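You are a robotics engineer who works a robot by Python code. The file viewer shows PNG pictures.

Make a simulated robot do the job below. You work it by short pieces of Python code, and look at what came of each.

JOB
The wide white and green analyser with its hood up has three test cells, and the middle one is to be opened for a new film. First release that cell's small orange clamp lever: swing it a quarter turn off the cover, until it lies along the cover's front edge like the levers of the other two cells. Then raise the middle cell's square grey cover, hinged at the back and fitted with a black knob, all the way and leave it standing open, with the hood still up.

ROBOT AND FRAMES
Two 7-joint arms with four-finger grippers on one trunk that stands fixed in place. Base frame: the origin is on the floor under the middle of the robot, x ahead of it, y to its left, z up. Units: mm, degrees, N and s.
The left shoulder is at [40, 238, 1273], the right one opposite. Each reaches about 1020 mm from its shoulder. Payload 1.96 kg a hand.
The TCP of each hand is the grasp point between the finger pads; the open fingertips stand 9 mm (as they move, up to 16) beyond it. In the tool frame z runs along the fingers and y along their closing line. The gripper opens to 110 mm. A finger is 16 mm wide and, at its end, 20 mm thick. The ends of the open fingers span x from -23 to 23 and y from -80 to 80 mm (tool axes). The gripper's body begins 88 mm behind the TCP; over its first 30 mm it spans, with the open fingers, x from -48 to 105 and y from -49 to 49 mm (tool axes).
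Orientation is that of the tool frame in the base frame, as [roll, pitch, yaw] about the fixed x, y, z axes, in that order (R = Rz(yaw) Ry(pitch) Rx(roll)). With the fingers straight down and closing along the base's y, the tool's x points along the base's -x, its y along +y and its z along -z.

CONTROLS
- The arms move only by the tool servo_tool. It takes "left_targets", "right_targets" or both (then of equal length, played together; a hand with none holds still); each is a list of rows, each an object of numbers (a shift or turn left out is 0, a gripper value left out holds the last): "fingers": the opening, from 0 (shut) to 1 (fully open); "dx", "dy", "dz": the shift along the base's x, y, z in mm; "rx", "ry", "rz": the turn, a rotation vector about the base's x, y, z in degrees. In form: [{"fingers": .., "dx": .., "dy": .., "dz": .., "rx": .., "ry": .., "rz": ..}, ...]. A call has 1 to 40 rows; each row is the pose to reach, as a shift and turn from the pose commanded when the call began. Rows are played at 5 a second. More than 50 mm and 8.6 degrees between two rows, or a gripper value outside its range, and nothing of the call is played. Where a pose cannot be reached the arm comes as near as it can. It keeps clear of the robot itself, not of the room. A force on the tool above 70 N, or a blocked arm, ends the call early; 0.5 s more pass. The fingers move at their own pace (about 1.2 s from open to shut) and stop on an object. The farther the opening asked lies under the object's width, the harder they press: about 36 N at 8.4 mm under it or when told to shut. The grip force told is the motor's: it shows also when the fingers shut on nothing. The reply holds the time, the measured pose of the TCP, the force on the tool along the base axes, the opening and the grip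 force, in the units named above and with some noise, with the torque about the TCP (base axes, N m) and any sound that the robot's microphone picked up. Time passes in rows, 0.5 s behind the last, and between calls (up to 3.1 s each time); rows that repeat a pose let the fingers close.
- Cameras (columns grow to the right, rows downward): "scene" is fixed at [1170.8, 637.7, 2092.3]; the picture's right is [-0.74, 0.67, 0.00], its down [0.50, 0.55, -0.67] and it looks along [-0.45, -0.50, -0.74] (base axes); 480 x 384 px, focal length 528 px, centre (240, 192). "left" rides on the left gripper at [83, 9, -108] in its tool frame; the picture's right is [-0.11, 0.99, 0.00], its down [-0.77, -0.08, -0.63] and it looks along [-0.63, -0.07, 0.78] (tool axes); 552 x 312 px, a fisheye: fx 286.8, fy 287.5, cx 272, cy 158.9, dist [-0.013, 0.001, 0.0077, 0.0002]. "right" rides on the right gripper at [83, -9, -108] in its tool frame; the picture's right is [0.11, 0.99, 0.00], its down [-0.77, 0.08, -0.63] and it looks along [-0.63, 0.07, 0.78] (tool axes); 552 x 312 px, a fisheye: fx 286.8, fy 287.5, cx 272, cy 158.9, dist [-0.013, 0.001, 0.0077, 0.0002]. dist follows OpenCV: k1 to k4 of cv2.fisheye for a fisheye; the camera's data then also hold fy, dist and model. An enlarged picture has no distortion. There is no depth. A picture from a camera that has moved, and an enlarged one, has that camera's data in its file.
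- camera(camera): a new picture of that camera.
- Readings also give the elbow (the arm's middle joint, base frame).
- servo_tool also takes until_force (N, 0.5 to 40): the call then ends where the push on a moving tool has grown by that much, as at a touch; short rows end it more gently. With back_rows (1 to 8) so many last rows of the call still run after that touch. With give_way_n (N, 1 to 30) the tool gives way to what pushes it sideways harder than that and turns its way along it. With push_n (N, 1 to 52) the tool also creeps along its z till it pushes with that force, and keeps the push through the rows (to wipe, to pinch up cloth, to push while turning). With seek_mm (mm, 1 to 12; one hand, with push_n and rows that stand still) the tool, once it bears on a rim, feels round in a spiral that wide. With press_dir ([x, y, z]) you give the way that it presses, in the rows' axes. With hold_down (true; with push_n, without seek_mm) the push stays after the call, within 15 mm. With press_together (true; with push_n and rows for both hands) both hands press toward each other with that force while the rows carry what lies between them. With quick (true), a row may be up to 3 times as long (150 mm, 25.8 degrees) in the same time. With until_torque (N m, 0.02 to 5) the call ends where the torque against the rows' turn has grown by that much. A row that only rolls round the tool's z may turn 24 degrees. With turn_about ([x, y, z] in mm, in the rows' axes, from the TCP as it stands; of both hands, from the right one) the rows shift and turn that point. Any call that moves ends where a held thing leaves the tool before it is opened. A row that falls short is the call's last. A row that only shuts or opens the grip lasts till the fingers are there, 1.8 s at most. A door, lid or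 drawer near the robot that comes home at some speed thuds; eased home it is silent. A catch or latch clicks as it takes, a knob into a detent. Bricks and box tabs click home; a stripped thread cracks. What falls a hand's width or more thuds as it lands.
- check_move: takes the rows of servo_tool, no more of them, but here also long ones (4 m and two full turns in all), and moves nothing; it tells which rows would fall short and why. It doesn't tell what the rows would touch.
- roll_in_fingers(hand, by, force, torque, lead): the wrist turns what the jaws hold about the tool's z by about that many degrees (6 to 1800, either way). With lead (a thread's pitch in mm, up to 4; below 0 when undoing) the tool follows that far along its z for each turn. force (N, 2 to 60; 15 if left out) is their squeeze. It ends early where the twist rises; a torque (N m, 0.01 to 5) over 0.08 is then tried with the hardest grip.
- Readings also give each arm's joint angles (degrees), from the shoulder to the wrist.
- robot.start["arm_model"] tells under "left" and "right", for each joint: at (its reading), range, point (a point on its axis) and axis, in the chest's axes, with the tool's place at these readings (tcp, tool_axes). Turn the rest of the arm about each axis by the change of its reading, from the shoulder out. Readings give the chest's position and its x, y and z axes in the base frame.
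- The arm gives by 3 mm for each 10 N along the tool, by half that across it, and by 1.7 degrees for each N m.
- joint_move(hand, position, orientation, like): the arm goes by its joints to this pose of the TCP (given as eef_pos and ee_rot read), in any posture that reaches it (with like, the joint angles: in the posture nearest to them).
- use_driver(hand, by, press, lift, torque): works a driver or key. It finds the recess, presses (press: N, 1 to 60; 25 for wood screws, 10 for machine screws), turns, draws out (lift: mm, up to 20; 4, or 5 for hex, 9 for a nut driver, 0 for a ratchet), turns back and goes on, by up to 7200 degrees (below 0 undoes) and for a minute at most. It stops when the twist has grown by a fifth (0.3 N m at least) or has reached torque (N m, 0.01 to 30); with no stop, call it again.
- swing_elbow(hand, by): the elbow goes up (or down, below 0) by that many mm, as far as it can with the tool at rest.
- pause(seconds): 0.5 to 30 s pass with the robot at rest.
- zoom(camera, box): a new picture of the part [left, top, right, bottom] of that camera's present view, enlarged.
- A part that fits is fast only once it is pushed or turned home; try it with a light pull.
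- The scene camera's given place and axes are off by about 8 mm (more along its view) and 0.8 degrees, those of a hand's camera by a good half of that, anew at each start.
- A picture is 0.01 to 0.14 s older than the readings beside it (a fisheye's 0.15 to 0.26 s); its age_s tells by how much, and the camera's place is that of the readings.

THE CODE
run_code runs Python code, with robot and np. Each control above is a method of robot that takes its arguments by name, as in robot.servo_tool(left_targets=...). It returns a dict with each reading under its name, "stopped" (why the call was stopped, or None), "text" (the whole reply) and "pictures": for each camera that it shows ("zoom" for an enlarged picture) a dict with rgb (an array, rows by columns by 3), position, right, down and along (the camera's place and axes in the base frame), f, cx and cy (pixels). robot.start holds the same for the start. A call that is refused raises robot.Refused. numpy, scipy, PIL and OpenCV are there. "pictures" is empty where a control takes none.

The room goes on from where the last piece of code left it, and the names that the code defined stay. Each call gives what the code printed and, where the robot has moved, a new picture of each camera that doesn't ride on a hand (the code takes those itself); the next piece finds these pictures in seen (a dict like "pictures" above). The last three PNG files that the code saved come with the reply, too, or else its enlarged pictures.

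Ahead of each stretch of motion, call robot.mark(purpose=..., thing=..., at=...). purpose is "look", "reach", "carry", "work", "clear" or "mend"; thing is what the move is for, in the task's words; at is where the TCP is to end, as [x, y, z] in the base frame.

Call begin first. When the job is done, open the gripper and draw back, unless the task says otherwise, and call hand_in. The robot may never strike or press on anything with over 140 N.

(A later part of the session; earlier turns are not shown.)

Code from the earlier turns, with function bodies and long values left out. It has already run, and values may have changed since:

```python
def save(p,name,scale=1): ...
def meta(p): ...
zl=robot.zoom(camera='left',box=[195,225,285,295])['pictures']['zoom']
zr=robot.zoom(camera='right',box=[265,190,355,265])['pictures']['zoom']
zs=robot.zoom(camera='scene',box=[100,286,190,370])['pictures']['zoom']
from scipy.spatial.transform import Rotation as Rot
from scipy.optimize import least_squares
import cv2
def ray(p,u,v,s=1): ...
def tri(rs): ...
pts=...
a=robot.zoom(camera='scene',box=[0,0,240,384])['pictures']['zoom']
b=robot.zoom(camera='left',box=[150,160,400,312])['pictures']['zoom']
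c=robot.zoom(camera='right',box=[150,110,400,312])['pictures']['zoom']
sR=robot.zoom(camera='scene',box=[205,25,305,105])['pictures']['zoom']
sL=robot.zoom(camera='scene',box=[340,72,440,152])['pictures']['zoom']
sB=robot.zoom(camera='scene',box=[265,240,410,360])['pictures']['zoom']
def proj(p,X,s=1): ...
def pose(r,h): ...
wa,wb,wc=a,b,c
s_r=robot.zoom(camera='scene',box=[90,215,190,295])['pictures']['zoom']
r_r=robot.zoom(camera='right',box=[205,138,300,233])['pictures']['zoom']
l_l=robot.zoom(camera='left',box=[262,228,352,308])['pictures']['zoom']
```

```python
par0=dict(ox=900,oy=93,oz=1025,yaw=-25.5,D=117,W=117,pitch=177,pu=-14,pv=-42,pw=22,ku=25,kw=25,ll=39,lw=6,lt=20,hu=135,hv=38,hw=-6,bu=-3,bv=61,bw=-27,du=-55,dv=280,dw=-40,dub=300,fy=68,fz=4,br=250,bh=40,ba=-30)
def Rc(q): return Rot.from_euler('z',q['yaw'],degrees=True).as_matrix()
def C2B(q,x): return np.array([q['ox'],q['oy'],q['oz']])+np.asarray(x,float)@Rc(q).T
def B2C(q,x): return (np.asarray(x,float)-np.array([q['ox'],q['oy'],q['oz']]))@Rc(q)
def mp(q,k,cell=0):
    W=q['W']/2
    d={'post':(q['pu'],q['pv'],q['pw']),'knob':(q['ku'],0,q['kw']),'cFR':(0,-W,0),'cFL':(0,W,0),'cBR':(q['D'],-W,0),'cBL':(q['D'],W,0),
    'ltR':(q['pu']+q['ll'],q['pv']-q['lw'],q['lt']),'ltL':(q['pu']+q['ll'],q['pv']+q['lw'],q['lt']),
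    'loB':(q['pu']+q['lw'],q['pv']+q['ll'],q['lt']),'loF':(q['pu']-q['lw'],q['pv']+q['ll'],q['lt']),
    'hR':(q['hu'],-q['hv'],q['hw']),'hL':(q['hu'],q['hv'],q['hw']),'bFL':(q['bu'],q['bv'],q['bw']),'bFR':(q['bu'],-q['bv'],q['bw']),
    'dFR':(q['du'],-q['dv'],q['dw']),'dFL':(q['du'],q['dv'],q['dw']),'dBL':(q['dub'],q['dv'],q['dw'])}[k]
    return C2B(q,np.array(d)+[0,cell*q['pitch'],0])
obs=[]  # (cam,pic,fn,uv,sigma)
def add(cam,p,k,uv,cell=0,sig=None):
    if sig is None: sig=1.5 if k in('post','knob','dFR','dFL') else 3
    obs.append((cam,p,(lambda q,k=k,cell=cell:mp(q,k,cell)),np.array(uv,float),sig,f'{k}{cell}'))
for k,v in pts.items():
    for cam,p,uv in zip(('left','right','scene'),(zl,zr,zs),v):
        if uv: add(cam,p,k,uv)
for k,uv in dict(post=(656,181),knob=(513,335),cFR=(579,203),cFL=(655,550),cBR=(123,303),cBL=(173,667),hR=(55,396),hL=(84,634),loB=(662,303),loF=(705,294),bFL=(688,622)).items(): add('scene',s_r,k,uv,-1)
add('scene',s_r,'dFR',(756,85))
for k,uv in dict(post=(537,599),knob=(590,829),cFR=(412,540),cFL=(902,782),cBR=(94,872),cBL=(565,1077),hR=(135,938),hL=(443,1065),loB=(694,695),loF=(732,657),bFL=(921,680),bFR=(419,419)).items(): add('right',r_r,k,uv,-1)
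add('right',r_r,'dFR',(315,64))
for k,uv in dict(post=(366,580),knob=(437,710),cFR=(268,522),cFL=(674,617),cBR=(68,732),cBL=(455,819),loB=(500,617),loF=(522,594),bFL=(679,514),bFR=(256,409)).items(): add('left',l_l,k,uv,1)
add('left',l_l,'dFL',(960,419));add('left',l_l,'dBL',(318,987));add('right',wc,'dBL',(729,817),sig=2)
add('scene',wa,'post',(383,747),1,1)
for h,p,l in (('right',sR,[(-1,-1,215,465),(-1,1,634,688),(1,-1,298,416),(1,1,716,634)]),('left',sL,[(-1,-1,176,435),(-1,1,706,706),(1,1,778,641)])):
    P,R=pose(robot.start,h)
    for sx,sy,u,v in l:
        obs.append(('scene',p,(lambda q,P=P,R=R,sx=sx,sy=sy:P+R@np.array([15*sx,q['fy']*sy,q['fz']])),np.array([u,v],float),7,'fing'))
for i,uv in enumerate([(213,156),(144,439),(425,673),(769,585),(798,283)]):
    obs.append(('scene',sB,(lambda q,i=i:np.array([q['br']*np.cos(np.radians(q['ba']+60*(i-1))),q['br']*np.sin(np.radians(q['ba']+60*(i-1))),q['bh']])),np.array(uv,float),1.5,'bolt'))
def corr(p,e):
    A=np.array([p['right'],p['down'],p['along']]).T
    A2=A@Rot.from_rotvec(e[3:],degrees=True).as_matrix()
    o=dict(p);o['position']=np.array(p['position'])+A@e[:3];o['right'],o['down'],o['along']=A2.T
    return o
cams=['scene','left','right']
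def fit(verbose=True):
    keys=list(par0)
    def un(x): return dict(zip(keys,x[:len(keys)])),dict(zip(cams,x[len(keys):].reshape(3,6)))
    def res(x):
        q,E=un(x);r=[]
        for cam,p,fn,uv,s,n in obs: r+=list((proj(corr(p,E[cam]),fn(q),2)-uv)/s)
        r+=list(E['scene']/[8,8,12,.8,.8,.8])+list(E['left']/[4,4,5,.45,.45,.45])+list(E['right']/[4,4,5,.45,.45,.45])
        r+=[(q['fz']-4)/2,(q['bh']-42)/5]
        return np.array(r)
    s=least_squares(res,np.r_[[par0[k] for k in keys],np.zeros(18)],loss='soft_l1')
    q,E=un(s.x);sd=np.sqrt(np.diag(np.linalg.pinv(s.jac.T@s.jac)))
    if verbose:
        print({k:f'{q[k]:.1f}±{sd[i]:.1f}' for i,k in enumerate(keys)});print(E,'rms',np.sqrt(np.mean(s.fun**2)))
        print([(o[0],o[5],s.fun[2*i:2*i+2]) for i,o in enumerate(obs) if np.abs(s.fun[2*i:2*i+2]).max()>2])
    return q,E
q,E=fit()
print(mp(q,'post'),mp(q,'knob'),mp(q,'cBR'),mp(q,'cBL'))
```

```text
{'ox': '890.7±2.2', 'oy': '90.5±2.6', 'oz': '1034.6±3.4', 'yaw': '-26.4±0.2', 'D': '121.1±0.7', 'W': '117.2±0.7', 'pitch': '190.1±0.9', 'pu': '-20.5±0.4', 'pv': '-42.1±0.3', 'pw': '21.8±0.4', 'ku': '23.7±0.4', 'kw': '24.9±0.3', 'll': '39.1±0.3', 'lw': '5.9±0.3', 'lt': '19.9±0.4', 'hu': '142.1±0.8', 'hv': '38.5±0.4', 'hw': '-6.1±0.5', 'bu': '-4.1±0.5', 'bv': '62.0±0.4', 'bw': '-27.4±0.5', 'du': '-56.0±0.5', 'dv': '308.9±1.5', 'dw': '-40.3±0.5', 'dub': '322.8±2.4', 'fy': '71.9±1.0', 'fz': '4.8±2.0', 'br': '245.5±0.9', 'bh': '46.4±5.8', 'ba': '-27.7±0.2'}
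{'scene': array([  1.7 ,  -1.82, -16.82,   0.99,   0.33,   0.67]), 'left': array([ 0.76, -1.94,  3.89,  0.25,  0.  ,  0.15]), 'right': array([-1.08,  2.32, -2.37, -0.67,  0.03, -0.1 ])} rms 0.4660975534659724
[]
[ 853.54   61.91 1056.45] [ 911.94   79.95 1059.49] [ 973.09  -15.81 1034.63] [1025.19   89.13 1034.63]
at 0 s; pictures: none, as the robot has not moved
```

```python
def hit(p,cam,uv,axis,val,s=2):
    o,d=ray(corr(p,E[cam]),*uv,s);o=B2C(q,o);d=d@Rc(q)
    return o+d*(val-o[axis])/d[axis]
for uv in [(193,301),(20,358),(28,0),(48,505),(15,440)]: print(uv,hit(wa,'scene',uv,1,-318))
AM=robot.start['arm_model'];CH=np.array([0,0,1273.])
def fk(h,j):
    m=AM[h];R=np.eye(3);t=np.zeros(3);ps=[]
    for i in range(7):
        a=np.array(m['axis'][i]);a=a/np.linalg.norm(a);p=np.array(m['point'][i])
        ps.append(R@p+t+CH)
        Ri=Rot.from_rotvec(a*np.radians(j[i]-m['at'][i])).as_matrix()
        t=t+R@(p-Ri@p);R=R@Ri
    return R@np.array(m['tcp'])+t+CH,R@np.array(m['tool_axes']).T,np.array(ps)
for h in('left','right'):
    j=np.array(AM[h]['at']);
    for e in (2,10,20,30,40,60):
        j[3]=e;P,R,ps=fk(h,j);print(h,e,round(np.linalg.norm(ps[5]-ps[1]),1),round(np.linalg.norm(P-ps[5]),1),end=' | ')
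    print()
    j=np.array(AM[h]['at'])
    for e in (-164,-120,-60,0,30,60,90,120,164):
        j[5]=e;P,R,ps=fk(h,j);f=ps[5]-ps[4];print(e,round(np.degrees(np.arccos(f@R[:,2]/np.linalg.norm(f))),1),end=' | ')
    print()
def TR(az,pit,roll=0):
    # tool z at azimuth az, pit below level; roll 0 = camera (tool +x) on top
    a,p=np.radians([az,pit]);z=np.array([np.cos(p)*np.cos(a),np.cos(p)*np.sin(a),-np.sin(p)]);x=np.array([np.sin(p)*np.cos(a),np.sin(p)*np.sin(a),np.cos(p)])
    return np.array([x,np.cross(z,x),z]).T@Rot.from_euler('z',roll,degrees=True).as_matrix()
def ik(h,P,R,j0):
    rg=np.array(AM[h]['range'])
    def f(j):
        p,r,_=fk(h,j);return np.r_[p-P,5*Rot.from_matrix(r@R.T).as_rotvec(degrees=True),0.01*(j-j0)]
    s=least_squares(f,np.clip(j0,rg[:,0]+.1,rg[:,1]-.1),bounds=(rg[:,0],rg[:,1]));return s.x,np.linalg.norm(s.fun[:6])
SH={'left':np.array([40,238.3,1273]),'right':np.array([40,-238.3,1273])}
def wd(h,P,R): return np.linalg.norm(P-227.9*R[:,2]-SH[h])
fz=robot.zoom(camera='right',box=[70,70,250,250])['pictures']['zoom'];save(fz,'a.png',2)
fz2=robot.zoom(camera='right',box=[330,100,490,260])['pictures']['zoom'];save(fz2,'b.png',2)
```

```text
(193, 301) [  78.59 -318.    258.06]
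(20, 358) [ 278.26 -318.    222.95]
(28, 0) [ 145.54 -318.    629.05]
(48, 505) [ 324.05 -318.    -36.97]
(15, 440) [ 323.93 -318.     94.48]
left 2 787.1 227.9 | left 10 788.8 227.9 | left 20 785.8 227.9 | left 30 776.8 227.9 | left 40 762.0 227.9 | left 60 715.5 227.9 | 
-164 118.1 | -120 97.2 | -60 51.3 | code7:22: RuntimeWarning: invalid value encountered in arccos
  j[5]=e;P,R,ps=fk(h,j);f=ps[5]-ps[4];print(e,round(np.degrees(np.arccos(f@R[:,2]/np.linalg.norm(f))),1),end=' | ')
0 nan | 30 25.9 | 60 51.3 | 90 75.5 | 120 97.2 | 164 118.1 | 
right 2 787.0 227.8 | right 10 788.8 227.8 | right 20 785.7 227.8 | right 30 776.7 227.8 | right 40 762.0 227.8 | right 60 715.5 227.8 | 
-164 118.1 | -120 97.2 | -60 51.3 | 0 nan | 30 25.9 | 60 51.3 | 90 75.5 | 120 97.2 | 164 118.1 |
at 0 s; pictures: a.png, b.png
```

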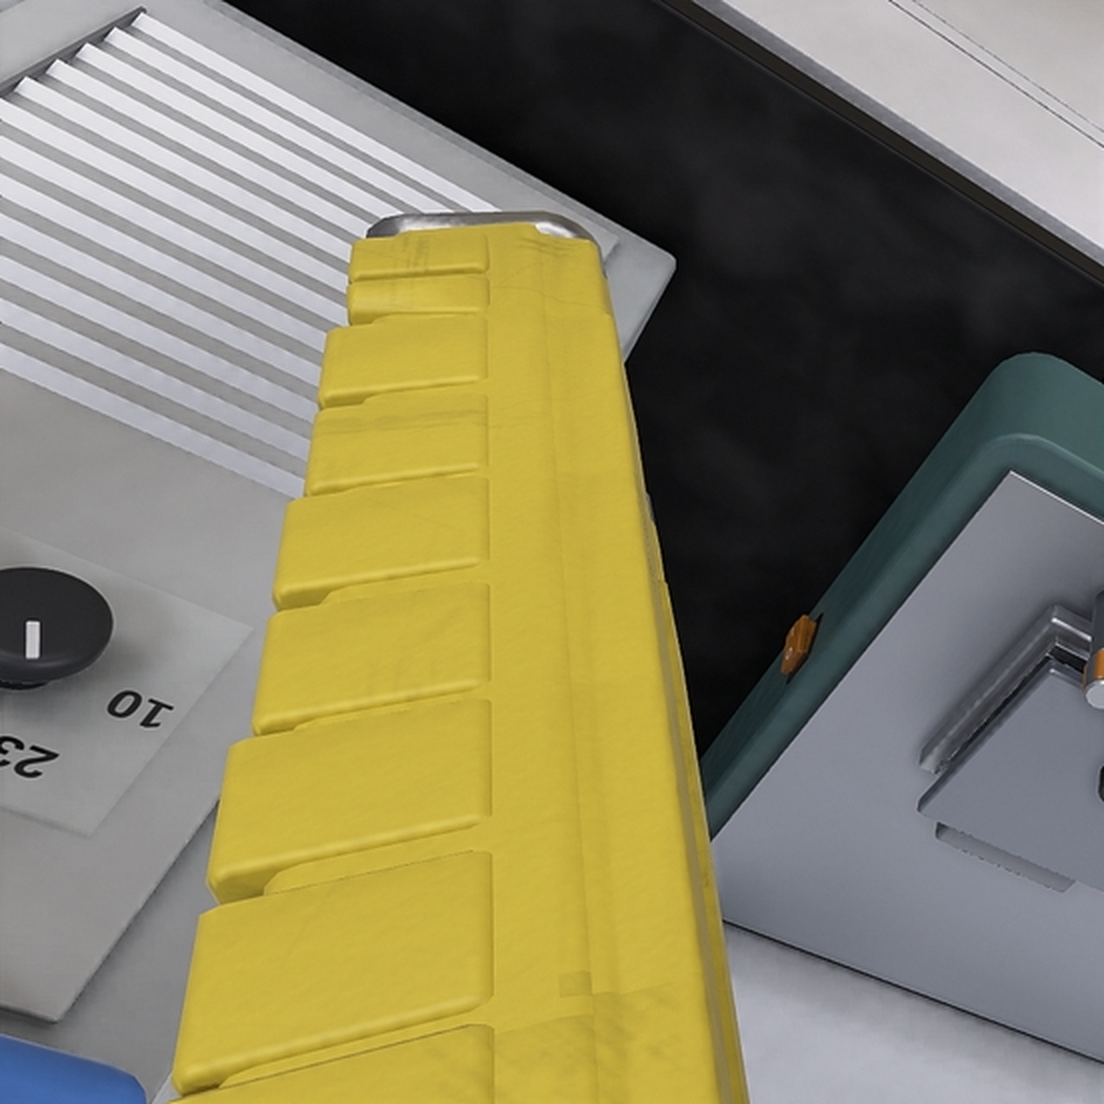

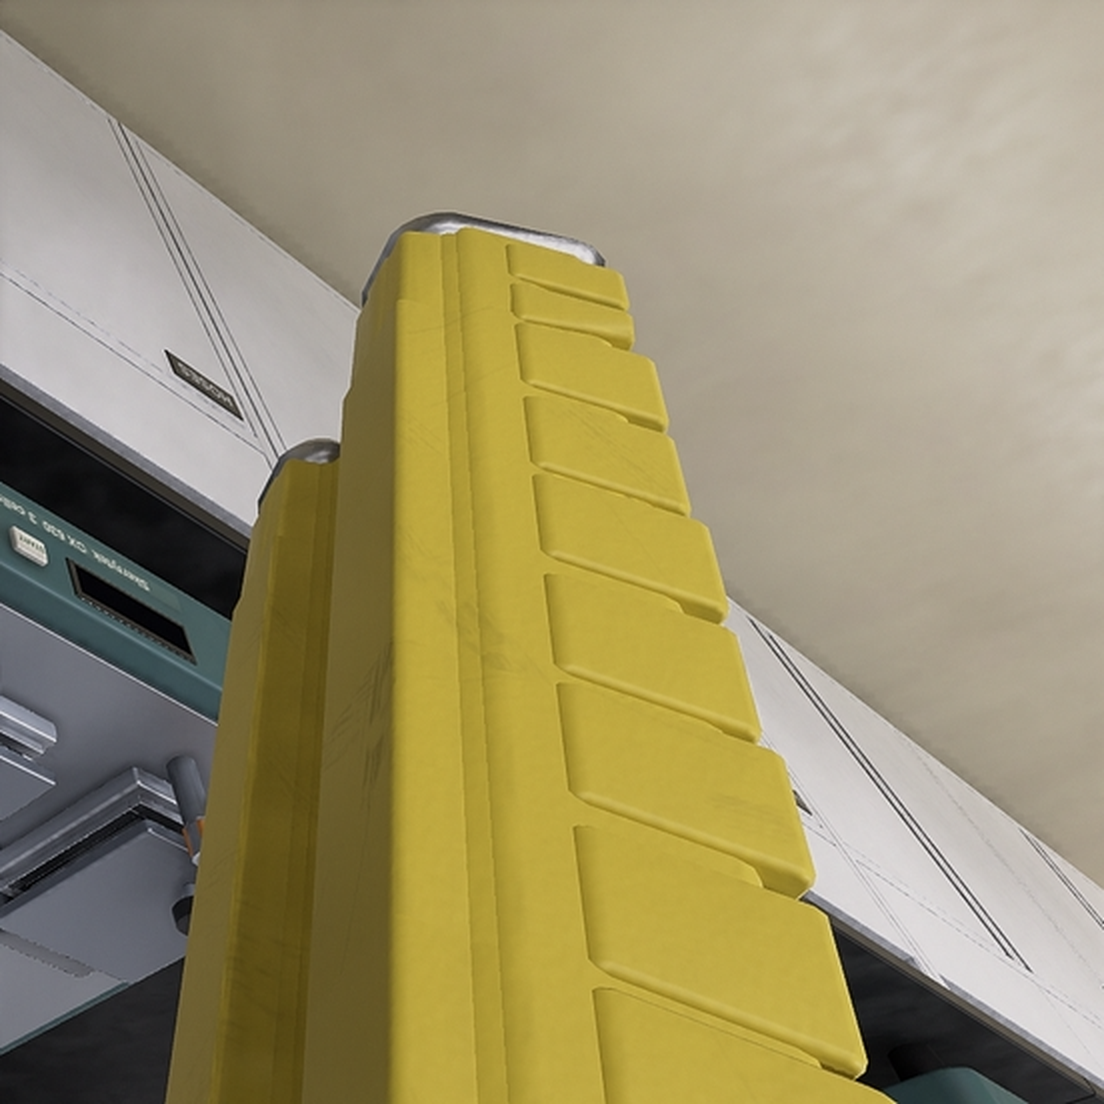

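```python
cmd={h:pose(robot.start,h) for h in('left','right')}
last=robot.start
def TC(az,pit,roll=0): return TR(az+q['yaw'],pit,roll)
def mkrows(h,path):
    P0,R0=cmd[h];rows=[]
    for w in path:
        d=w[0]-P0;r=Rot.from_matrix(w[1]@R0.T).as_rotvec(degrees=True)
        row=dict(dx=d[0],dy=d[1],dz=d[2],rx=r[0],ry=r[1],rz=r[2])
        if len(w)>2 and w[2] is not None: row['fingers']=w[2]/110
        rows.append({k:round(float(v),3) for k,v in row.items()})
    return rows
def ease(n,a=0.25):
    t=np.linspace(0,1,2001);v=np.minimum(1,np.minimum(t,1-t)/a);s=np.cumsum(v);s=(s-s[0])/(s[-1]-s[0])
    return np.interp(np.arange(1,n+1)/n,t,s)
def line(A,B,n,f0=None,f1=None,ss=None):
    rv=Rot.from_matrix(B[1]@A[1].T).as_rotvec()
    return [(A[0]+s*(B[0]-A[0]),Rot.from_rotvec(rv*s).as_matrix()@A[1],None if f1 is None else f0+s*(f1-f0)) for s in (ease(n) if ss is None else ss)]
def steps(h,path):
    pp=[cmd[h]]+list(path)
    return max(np.linalg.norm(a[0]-b[0]) for a,b in zip(pp,pp[1:])),max(np.degrees(Rot.from_matrix(a[1]@b[1].T).magnitude()) for a,b in zip(pp,pp[1:]))
def lever_pose(ang,r=26,w=32.5,pit=35,back=0):
    R=TC(ang,pit);a=np.radians(ang)
    return C2B(q,[q['pu']+r*np.cos(a),q['pv']+r*np.sin(a),w])-back*R[:,2],R
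pre=lever_pose(0,back=35);pre=(pre[0]+[0,0,15],pre[1])
print(pre[0],Rot.from_matrix(pre[1]@cmd['right'][1].T).as_rotvec(degrees=True))
path=line(cmd['right'],pre,27,110,22);print(steps('right',path))
sw=[lever_pose(a) for a in np.linspace(0,90,12)]
j=np.array(last['right_joint angles'])
for i,w in enumerate(path+sw):
    j,e=ik('right',w[0],w[1],j)
    if i%2==0: print(i,j.round(0),round(e,1),round(wd('right',w[0],w[1])),fk('right',j)[2][3].round(0),(w[0]-228*w[1][:,2]).round(0))
print(robot.check_move(right_targets=mkrows('right',path+sw))['text'])
```

```text
[ 851.15   63.09 1102.2 ] [-71.39  13.96 134.92]
(np.float64(25.846489622438995), np.float64(7.569372242147648))
0 [ 115.   31.  -72.  110. -112.  141. -151.] 0.0 510 [ 395. -440. 1447.] [ 432. -123. 1578.]
2 [ 116.   30.  -75.  109. -113.  141. -156.] 0.0 519 [ 397. -430. 1453.] [ 446. -109. 1570.]
4 [ 117.   27.  -82.  105. -115.  140. -167.] 0.0 538 [ 403. -407. 1465.] [ 471.  -81. 1554.]
6 [ 135.   19. -112.  101.  -90.  110. -172.] 12.8 566 [ 353. -352. 1566.] [ 505.  -40. 1528.]
8 [ 137.   11. -120.  103.  -90.   98. -172.] 59.0 596 [ 353. -298. 1582.] [ 537.    5. 1496.]
10 [ 140.    2. -131.  105.  -90.   82. -172.] 98.0 624 [ 341. -228. 1599.] [ 563.   45. 1461.]
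12 [ 144.  -10. -144.  107.  -90.   63. -172.] 125.9 649 [ 317. -140. 1606.] [ 585.   79. 1425.]
14 [ 141.  -14. -147.  107. -102.   59. -172.] 144.9 670 [ 328. -111. 1585.] [ 603.  107. 1387.]
16 [ 137.  -15. -147.  107. -117.   60. -172.] 167.4 690 [ 349. -106. 1563.] [ 620.  128. 1349.]
18 [ 133.  -15. -147.  106. -132.   60. -172.] 196.5 708 [ 368. -110. 1542.] [ 636.  141. 1311.]
20 [ 129.  -12. -147.  104. -145.   57. -172.] 231.8 725 [ 392. -128. 1520.] [ 654.  147. 1277.]
22 [ 121.   -5. -147.   95. -162.   46. -172.] 258.8 739 [ 431. -182. 1475.] [ 670.  148. 1252.]
24 [ 118.   -3. -147.   87. -164.   33. -172.] 270.4 748 [ 443. -194. 1454.] [ 680.  147. 1238.]
26 [ 117.   -3. -147.   83. -164.   28. -172.] 274.2 751 [ 447. -197. 1445.] [ 684.  146. 1233.]
28 [  85.  -10. -147.    2. -164.  -48. -172.] 250.8 752 [ 469. -145. 1211.] [ 701.  112. 1198.]
30 [  88.  -11. -147.    2. -164.  -56. -172.] 204.3 725 [ 470. -137. 1230.] [ 693.   67. 1198.]
32 [  90.  -12. -147.    2. -164.  -64. -172.] 170.4 711 [ 468. -126. 1245.] [ 698.   22. 1198.]
34 [  92.  -14. -147.    2. -164.  -71. -172.] 158.6 714 [ 466. -113. 1258.] [ 716.  -21. 1198.]
36 [  93.  -16. -147.    2. -164.  -77. -172.] 174.0 731 [ 462. -100. 1268.] [ 744.  -56. 1198.]
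38 [  94.  -18. -147.    2. -164.  -83. -172.] 210.9 762 [ 457.  -86. 1276.] [ 782.  -82. 1198.]
right hand would fall short: row 7, 8, 9, 10, 11, 12, 13, 14, 15, 16, 17, 18, 19, 20, 21, 22, 23, 24, 25, 26, 27, 28, 29, 30, 31, 32 (row 7: joint 7 at its end (1 is at the shoulder); short by 11.0 mm and 4.0 degrees; another posture of the arm reaches the last pose)
at 0 s; pictures: scene
```

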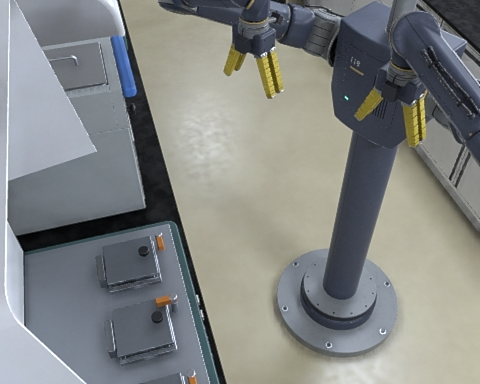

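```python
def apr(R,az):
    # roll of R for straight-down tool, given azimuth
    return np.degrees(Rot.from_matrix(TR(az,90).T@R).as_rotvec()[2])
def reachpath(h,P1,az,pit,roll1,roll0,n,f1,a=0.12):
    P0,R0=cmd[h];res=Rot.from_matrix(R0@TR(az,90,roll0).T).as_rotvec()
    return [(P0+s*(P1-P0),Rot.from_rotvec(res*(1-s)).as_matrix()@TR(az,90+s*(pit-90),roll0+s*(roll1-roll0)),110+s*(f1-110)) for s in ease(n,a)]
r0=apr(cmd['right'][1],q['yaw'])-360;print(r0)
path=reachpath('right',pre[0],q['yaw'],35,0,r0,30,24);print(steps('right',path))
sw=[lever_pose(a) for a in np.linspace(0,90,10)]
j=np.array(last['right_joint angles'])
for i,w in enumerate(path+sw):
    j,e=ik('right',w[0],w[1],j)
    if i%2==1: print(i,j.round(0),round(e,1),round(wd('right',w[0],w[1])),fk('right',j)[2][3].round(0),(w[0]-228*w[1][:,2]).round(0))
print(robot.check_move(right_targets=mkrows('right',path+sw))['text'])
```

```text
-210.3043721617695
(np.float64(19.82543238084815), np.float64(8.233907208716477))
1 [ 114.   31.  -72.  110. -114.  141. -146.] 0.0 510 [ 398. -436. 1445.] [ 435. -118. 1573.]
3 [ 113.   29.  -73.  109. -120.  141. -134.] 0.0 517 [ 409. -422. 1437.] [ 449. -100. 1557.]
5 [ 111.   26.  -75.  107. -128.  141. -120.] 0.0 526 [ 423. -403. 1426.] [ 466.  -79. 1536.]
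7 [ 108.   23.  -76.  105. -135.  142. -107.] 0.0 536 [ 436. -384. 1412.] [ 483.  -58. 1515.]
9 [ 106.   21.  -77.  103. -143.  142.  -93.] 0.0 549 [ 448. -363. 1396.] [ 501.  -36. 1491.]
11 [ 103.   18.  -78.  100. -152.  143.  -80.] 0.0 563 [ 459. -343. 1377.] [ 519.  -15. 1467.]
13 [ 100.   15.  -78.   96. -160.  143.  -67.] 0.0 579 [ 468. -321. 1356.] [ 537.    6. 1442.]
15 [  99.   12.  -80.   92. -164.  139.  -50.] 0.0 597 [ 474. -301. 1344.] [ 556.   27. 1415.]
17 [  98.   10.  -84.   88. -164.  132.  -31.] 0.0 617 [ 477. -280. 1339.] [ 575.   47. 1388.]
19 [  98.    7.  -88.   82. -164.  125.  -11.] 0.0 639 [ 479. -257. 1334.] [ 595.   67. 1359.]
21 [  97.    3.  -92.   76. -164.  118.    8.] 0.0 664 [ 480. -230. 1327.] [ 615.   87. 1330.]
23 [  96.   -1.  -96.   68. -164.  111.   27.] 0.0 690 [ 480. -200. 1316.] [ 637.  107. 1299.]
25 [  94.   -5. -100.   59. -164.  104.   45.] 0.0 718 [ 477. -166. 1301.] [ 659.  126. 1268.]
27 [  92.  -10. -102.   50. -164.   97.   59.] 0.0 742 [ 471. -132. 1284.] [ 677.  141. 1242.]
29 [  91.  -11. -103.   46. -164.   95.   64.] 0.0 751 [ 467. -119. 1277.] [ 684.  146. 1233.]
31 [  88.   -7. -100.   47. -164.   82.   63.] 0.0 748 [ 474. -149. 1249.] [ 699.  107. 1198.]
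33 [  87.    2.  -97.   59. -160.   66.   56.] 0.0 719 [ 482. -217. 1242.] [ 693.   52. 1198.]
35 [  85.    7.  -93.   62. -145.   48.   39.] 0.0 711 [ 481. -262. 1232.] [ 706.   -2. 1198.]
37 [  82.    9.  -86.   56. -113.   38.   -4.] 0.0 726 [ 478. -276. 1214.] [ 737.  -49. 1198.]
39 [ 79.   5. -72.  40. -89.  54. -59.] 0.0 762 [ 477. -243. 1198.] [ 782.  -82. 1198.]
right hand would fall short: row 25, 35 (row 25: joint 7 at its end (1 is at the shoulder); short by 12.0 mm and 190.0 degrees; another posture of the arm reaches the last pose)
at 0 s; pictures: scene
```

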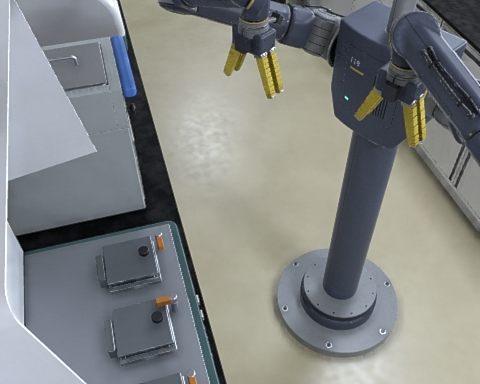

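```python
def mkrows(h,path):
    P0,R0=cmd[h];rows=[];prev=np.zeros(3)
    for w in path:
        d=w[0]-P0;r=Rot.from_matrix(w[1]@R0.T).as_rotvec(degrees=True);n=np.linalg.norm(r)
        if n>1e-6:
            r2=r*(n-360)/n
            if np.linalg.norm(r2-prev)<np.linalg.norm(r-prev): r=r2
        prev=r
        row=dict(dx=d[0],dy=d[1],dz=d[2],rx=r[0],ry=r[1],rz=r[2])
        if len(w)>2 and w[2] is not None: row['fingers']=min(1,max(0,w[2]/110))
        rows.append({k:round(float(v),3) for k,v in row.items()})
    return rows
print(robot.check_move(right_targets=mkrows('right',path+sw))['text'])
```

```text
every row is in reach
at 0 s; pictures: scene
```

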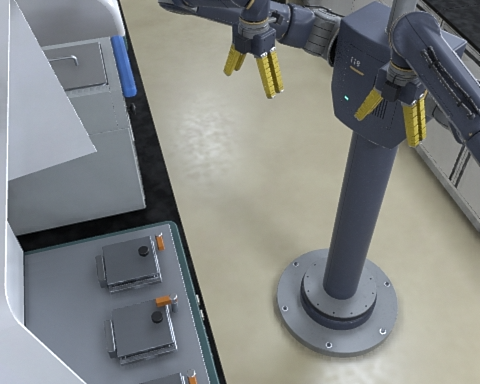

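```python
def show(r):
    print('t',r['t'],'stopped',r['stopped'])
    for h in('left','right'):
        P,R=pose(r,h)
        print(h,'cell',B2C(q,P),'err',P-cmd[h][0],Rot.from_matrix(R@cmd[h][1].T).as_rotvec(degrees=True),'Fcell',np.array(r[h+'_ft_force'])@Rc(q),'Tcell',np.array(r[h+'_wrist_torque'])@Rc(q),'w',r[h+'_width'],r[h+'_finger_force'],'j',r[h+'_joint angles'])
    known=('t:','left_','right_','chest')
    print([l for l in r['text'].splitlines() if not l.startswith(known) or 'mean' in l])
def go(left=None,right=None,**kw):
    global last
    a={}
    if left: a['left_targets']=mkrows('left',left)
    if right: a['right_targets']=mkrows('right',right)
    r=robot.servo_tool(**a,**kw);last=r
    for h,p in(('left',left),('right',right)):
        if p: cmd[h]=pose(r,h) if r['stopped'] else (p[-1][0],p[-1][1])
    show(r);return r
robot.mark(purpose='reach',thing="the middle cell's orange clamp lever",at=[round(float(x),1) for x in lever_pose(0)[0]])
r=go(right=path)
R1=robot.camera(camera='right')['pictures']['right'];save(R1,'a.png',2)
r1=robot.zoom(camera='right',box=[152,72,392,312])['pictures']['zoom'];save(r1,'b.png',2)
s1=robot.zoom(camera='scene',box=[125,255,225,335])['pictures']['zoom'];save(s1,'c.png',2)
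rd1=r
```

```text
t 6.7 stopped None
left cell [-568.77 -164.94  299.27] err [0. 0. 0.] [0. 0. 0.] Fcell [-0.36  0.05 -0.8 ] Tcell [-0.04 -0.02  0.03] w 109.9 0.1 j [112.1, 41.0, -58.1, 131.0, -99.6, 142.0, -127.9]
right cell [-23.54 -42.73  67.47] err [-0.55 -0.39 -0.1 ] [0. 0. 0.] Fcell [-0.18 -0.09  0.8 ] Tcell [0.01 0.   0.01] w 25.0 4.4 j [95.9, -12.9, -114.6, 45.6, -150.3, 88.8, 70.4]
["right joints allow a turn about the tool's z of: [100.0, -250.0]"]
at 7 s; pictures: scene, a.png, b.png, c.png
```

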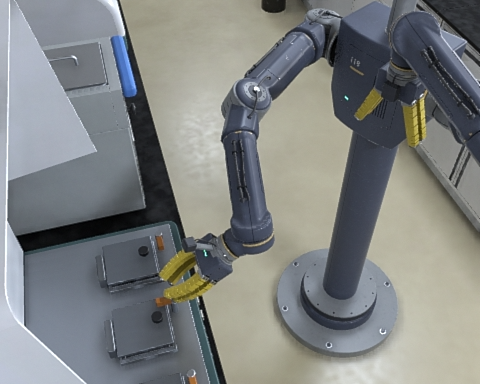

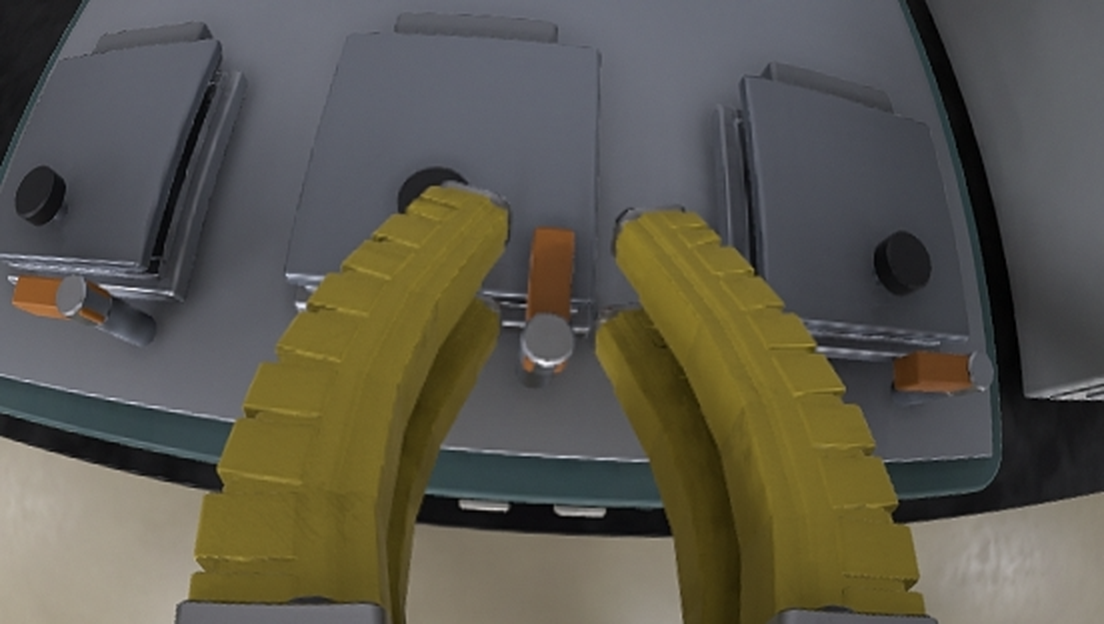

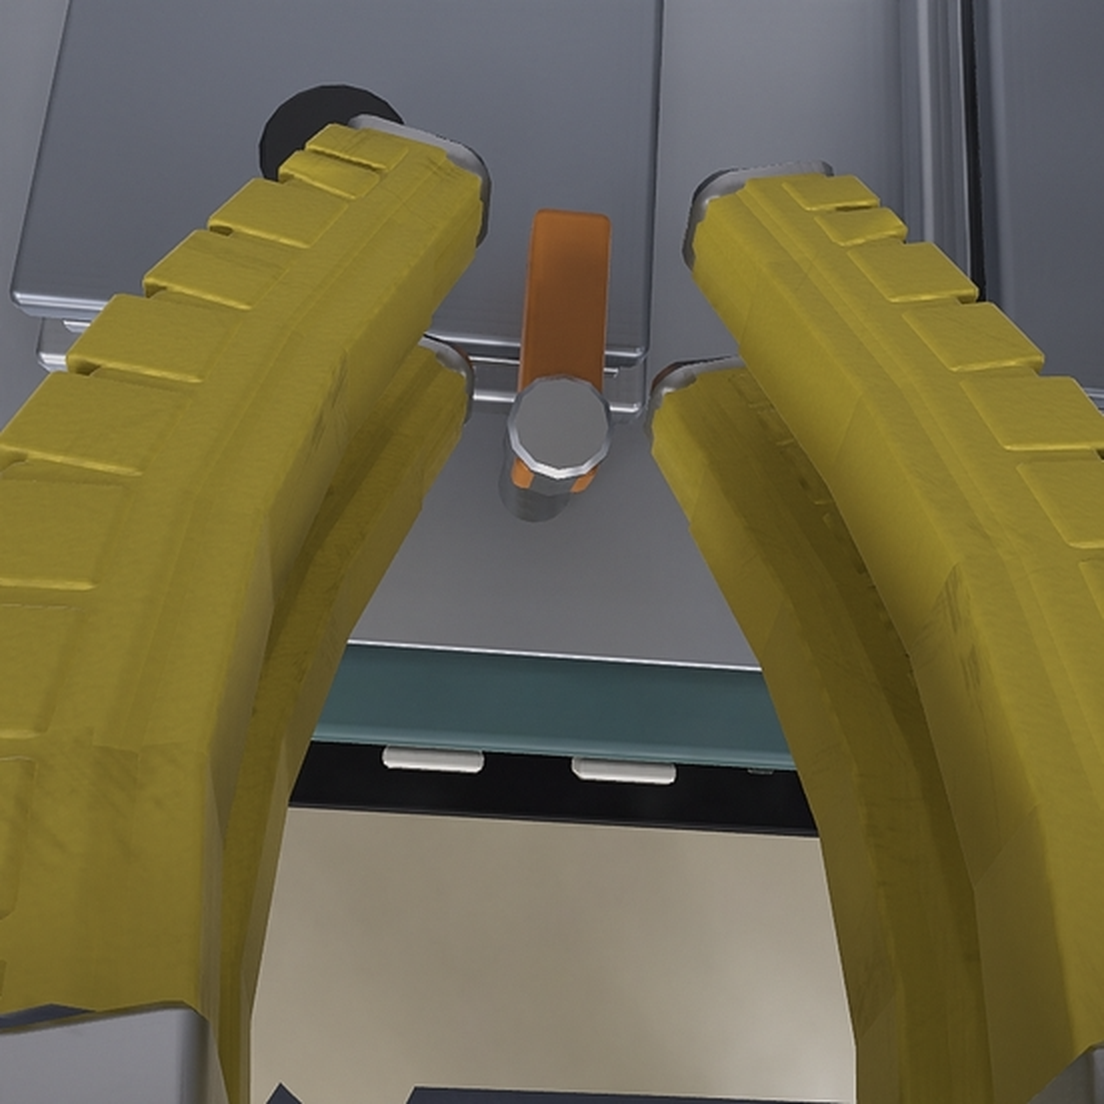

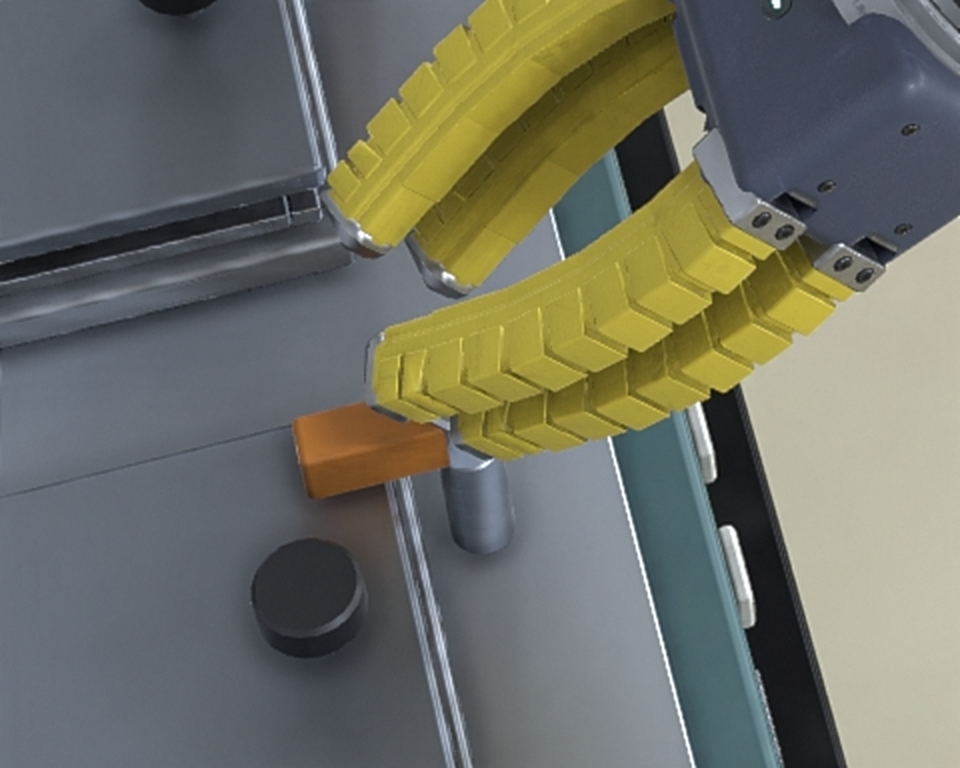

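```python
r1a=robot.zoom(camera='right',box=[130,0,325,195])['pictures']['zoom'];save(r1a,'a.png',2)
r1b=robot.zoom(camera='right',box=[0,10,150,190])['pictures']['zoom'];save(r1b,'b.png',2)
r1c=robot.zoom(camera='right',box=[400,100,510,240])['pictures']['zoom'];save(r1c,'c.png',2)
for k in ('post','ltR','ltL','cFL','cFR','cBL','cBR','hL','hR'): print(k,proj(corr(r1a,E['right']),mp(q,k),2))
for k in ('post','knob','cFR','cBR'): print(k,proj(corr(r1b,E['right']),mp(q,k,1),2))
for k in ('post','knob'): print(k,proj(corr(r1c,E['right']),mp(q,k,-1),2))
```

```text
post [797.92 947.56]
ltR [854.88 697.43]
ltL [775.58 689.75]
cFL [140.23 796.61]
cFR [900.45 863.86]
cBL [277.11 154.16]
cBR [932.56 233.68]
hL [416.71 102.73]
hR [827.51 153.98]
post [485.49 827.65]
knob [317.88 584.64]
cFR [703.09 777.72]
cBR [848.66 327.25]
post [758.98 626.36]
knob [398.46 240.2 ]
at 7 s; pictures: a.png, b.png, c.png
```

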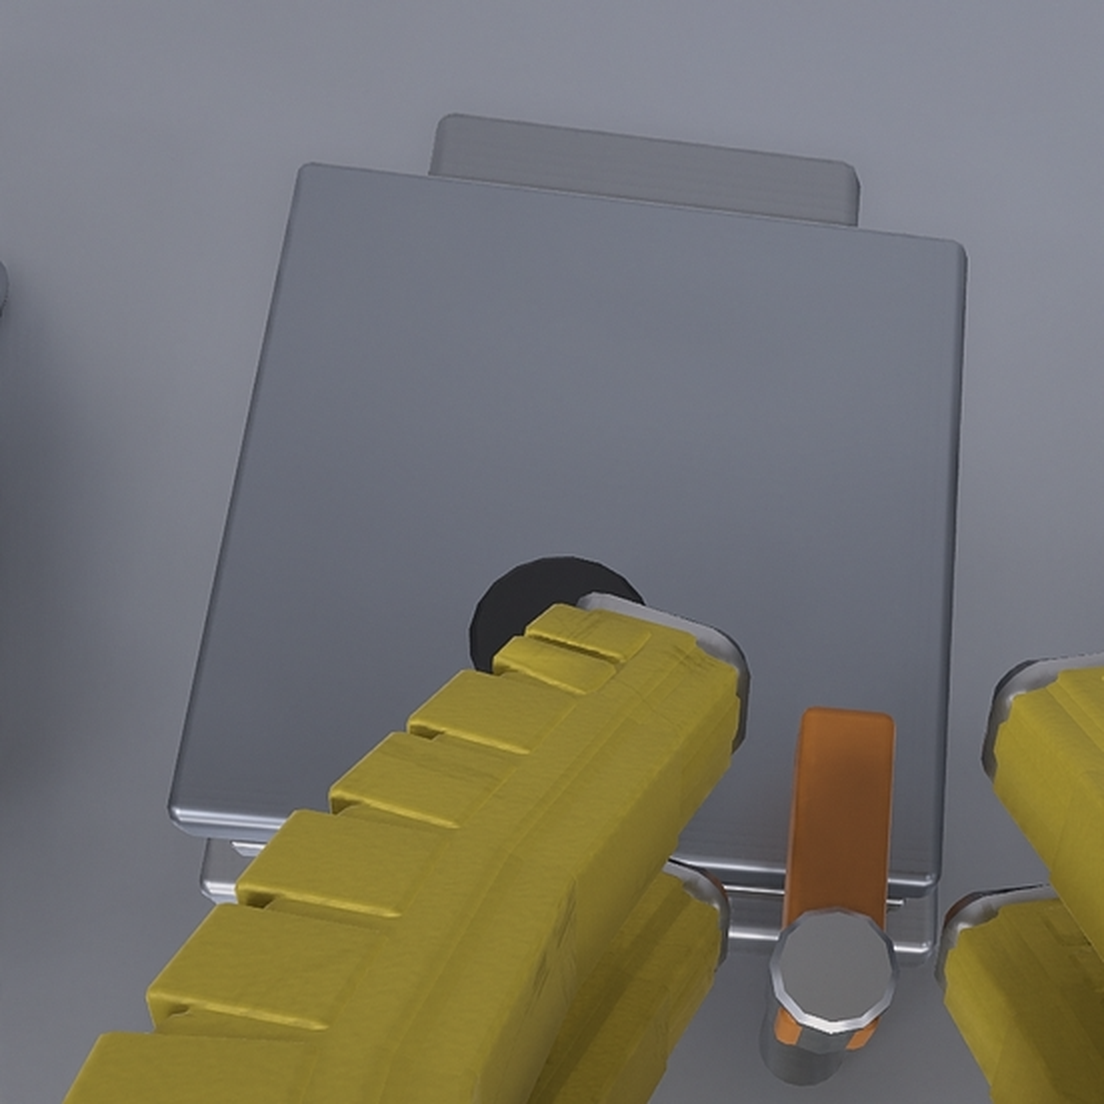

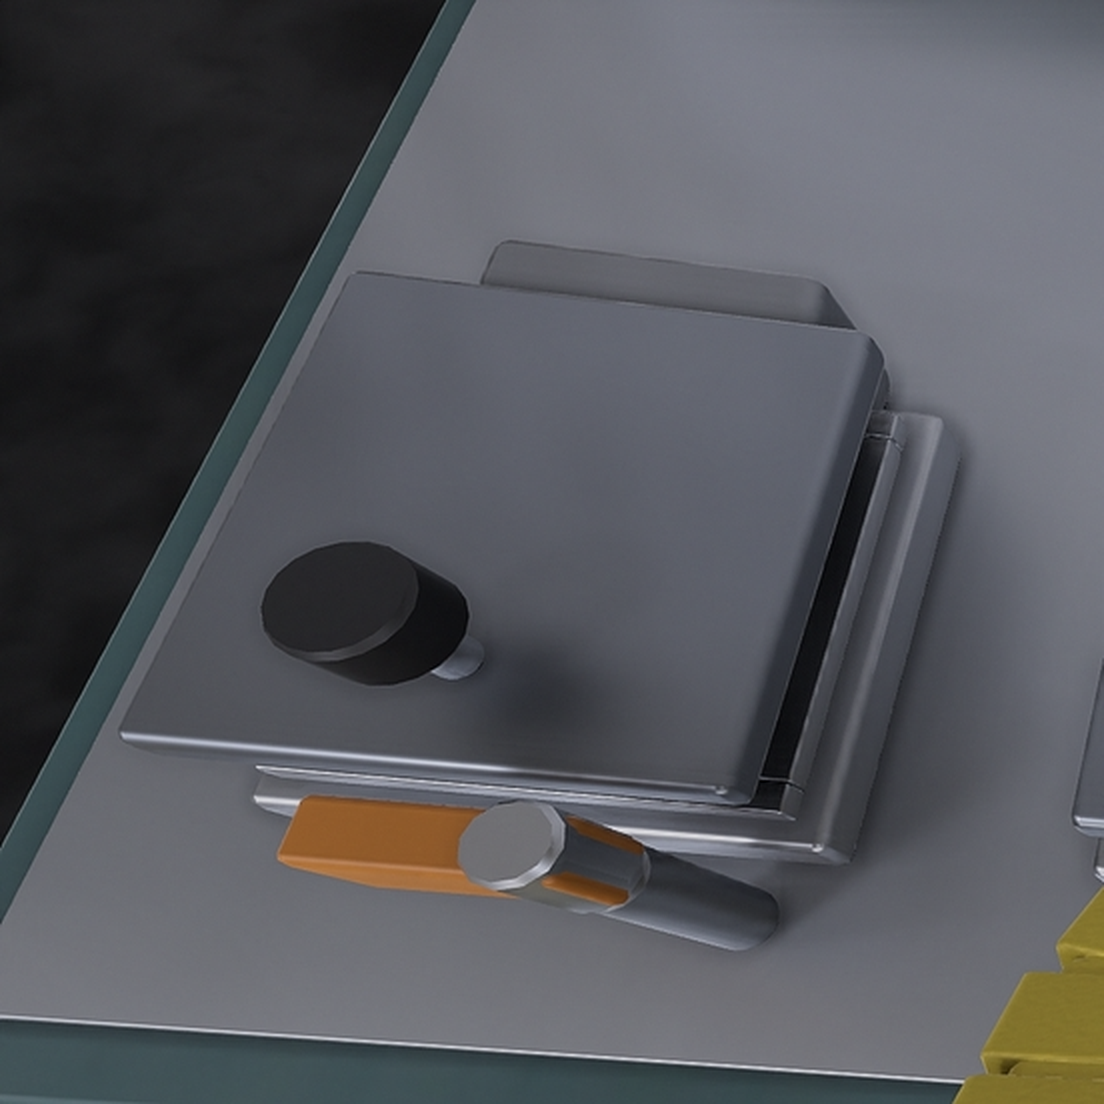

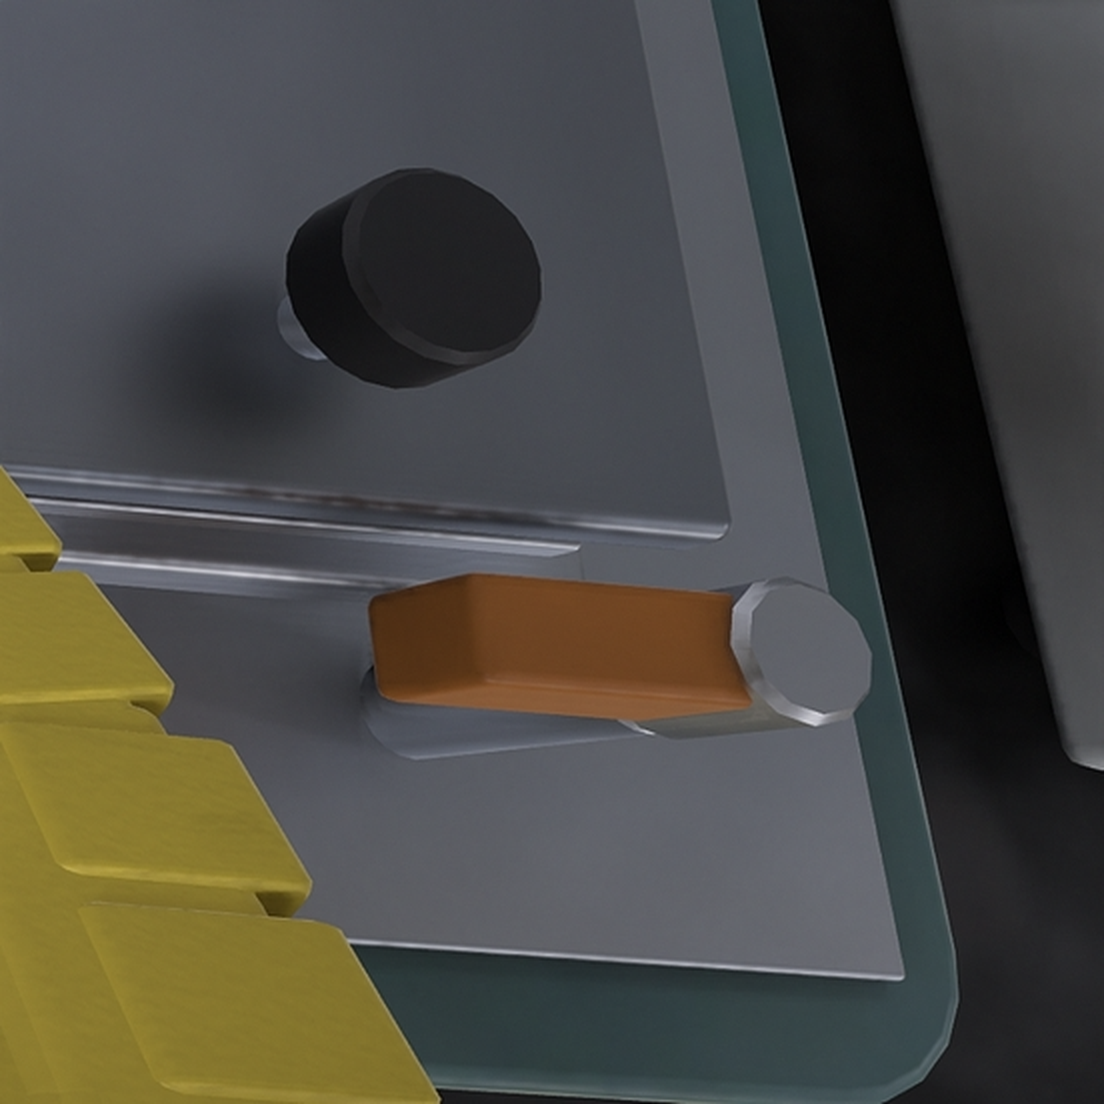

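```python
s1z=robot.zoom(camera='scene',box=[152,262,197,307])['pictures']['zoom'];save(s1z,'a.png',2)
r1z=robot.zoom(camera='right',box=[180,60,380,200])['pictures']['zoom'];save(r1z,'b.png',2)
l1z=robot.zoom(camera='left',box=[185,235,275,312])['pictures']['zoom'];save(l1z,'c.png',2)
```

```text
at 7 s; pictures: a.png, b.png, c.png
```

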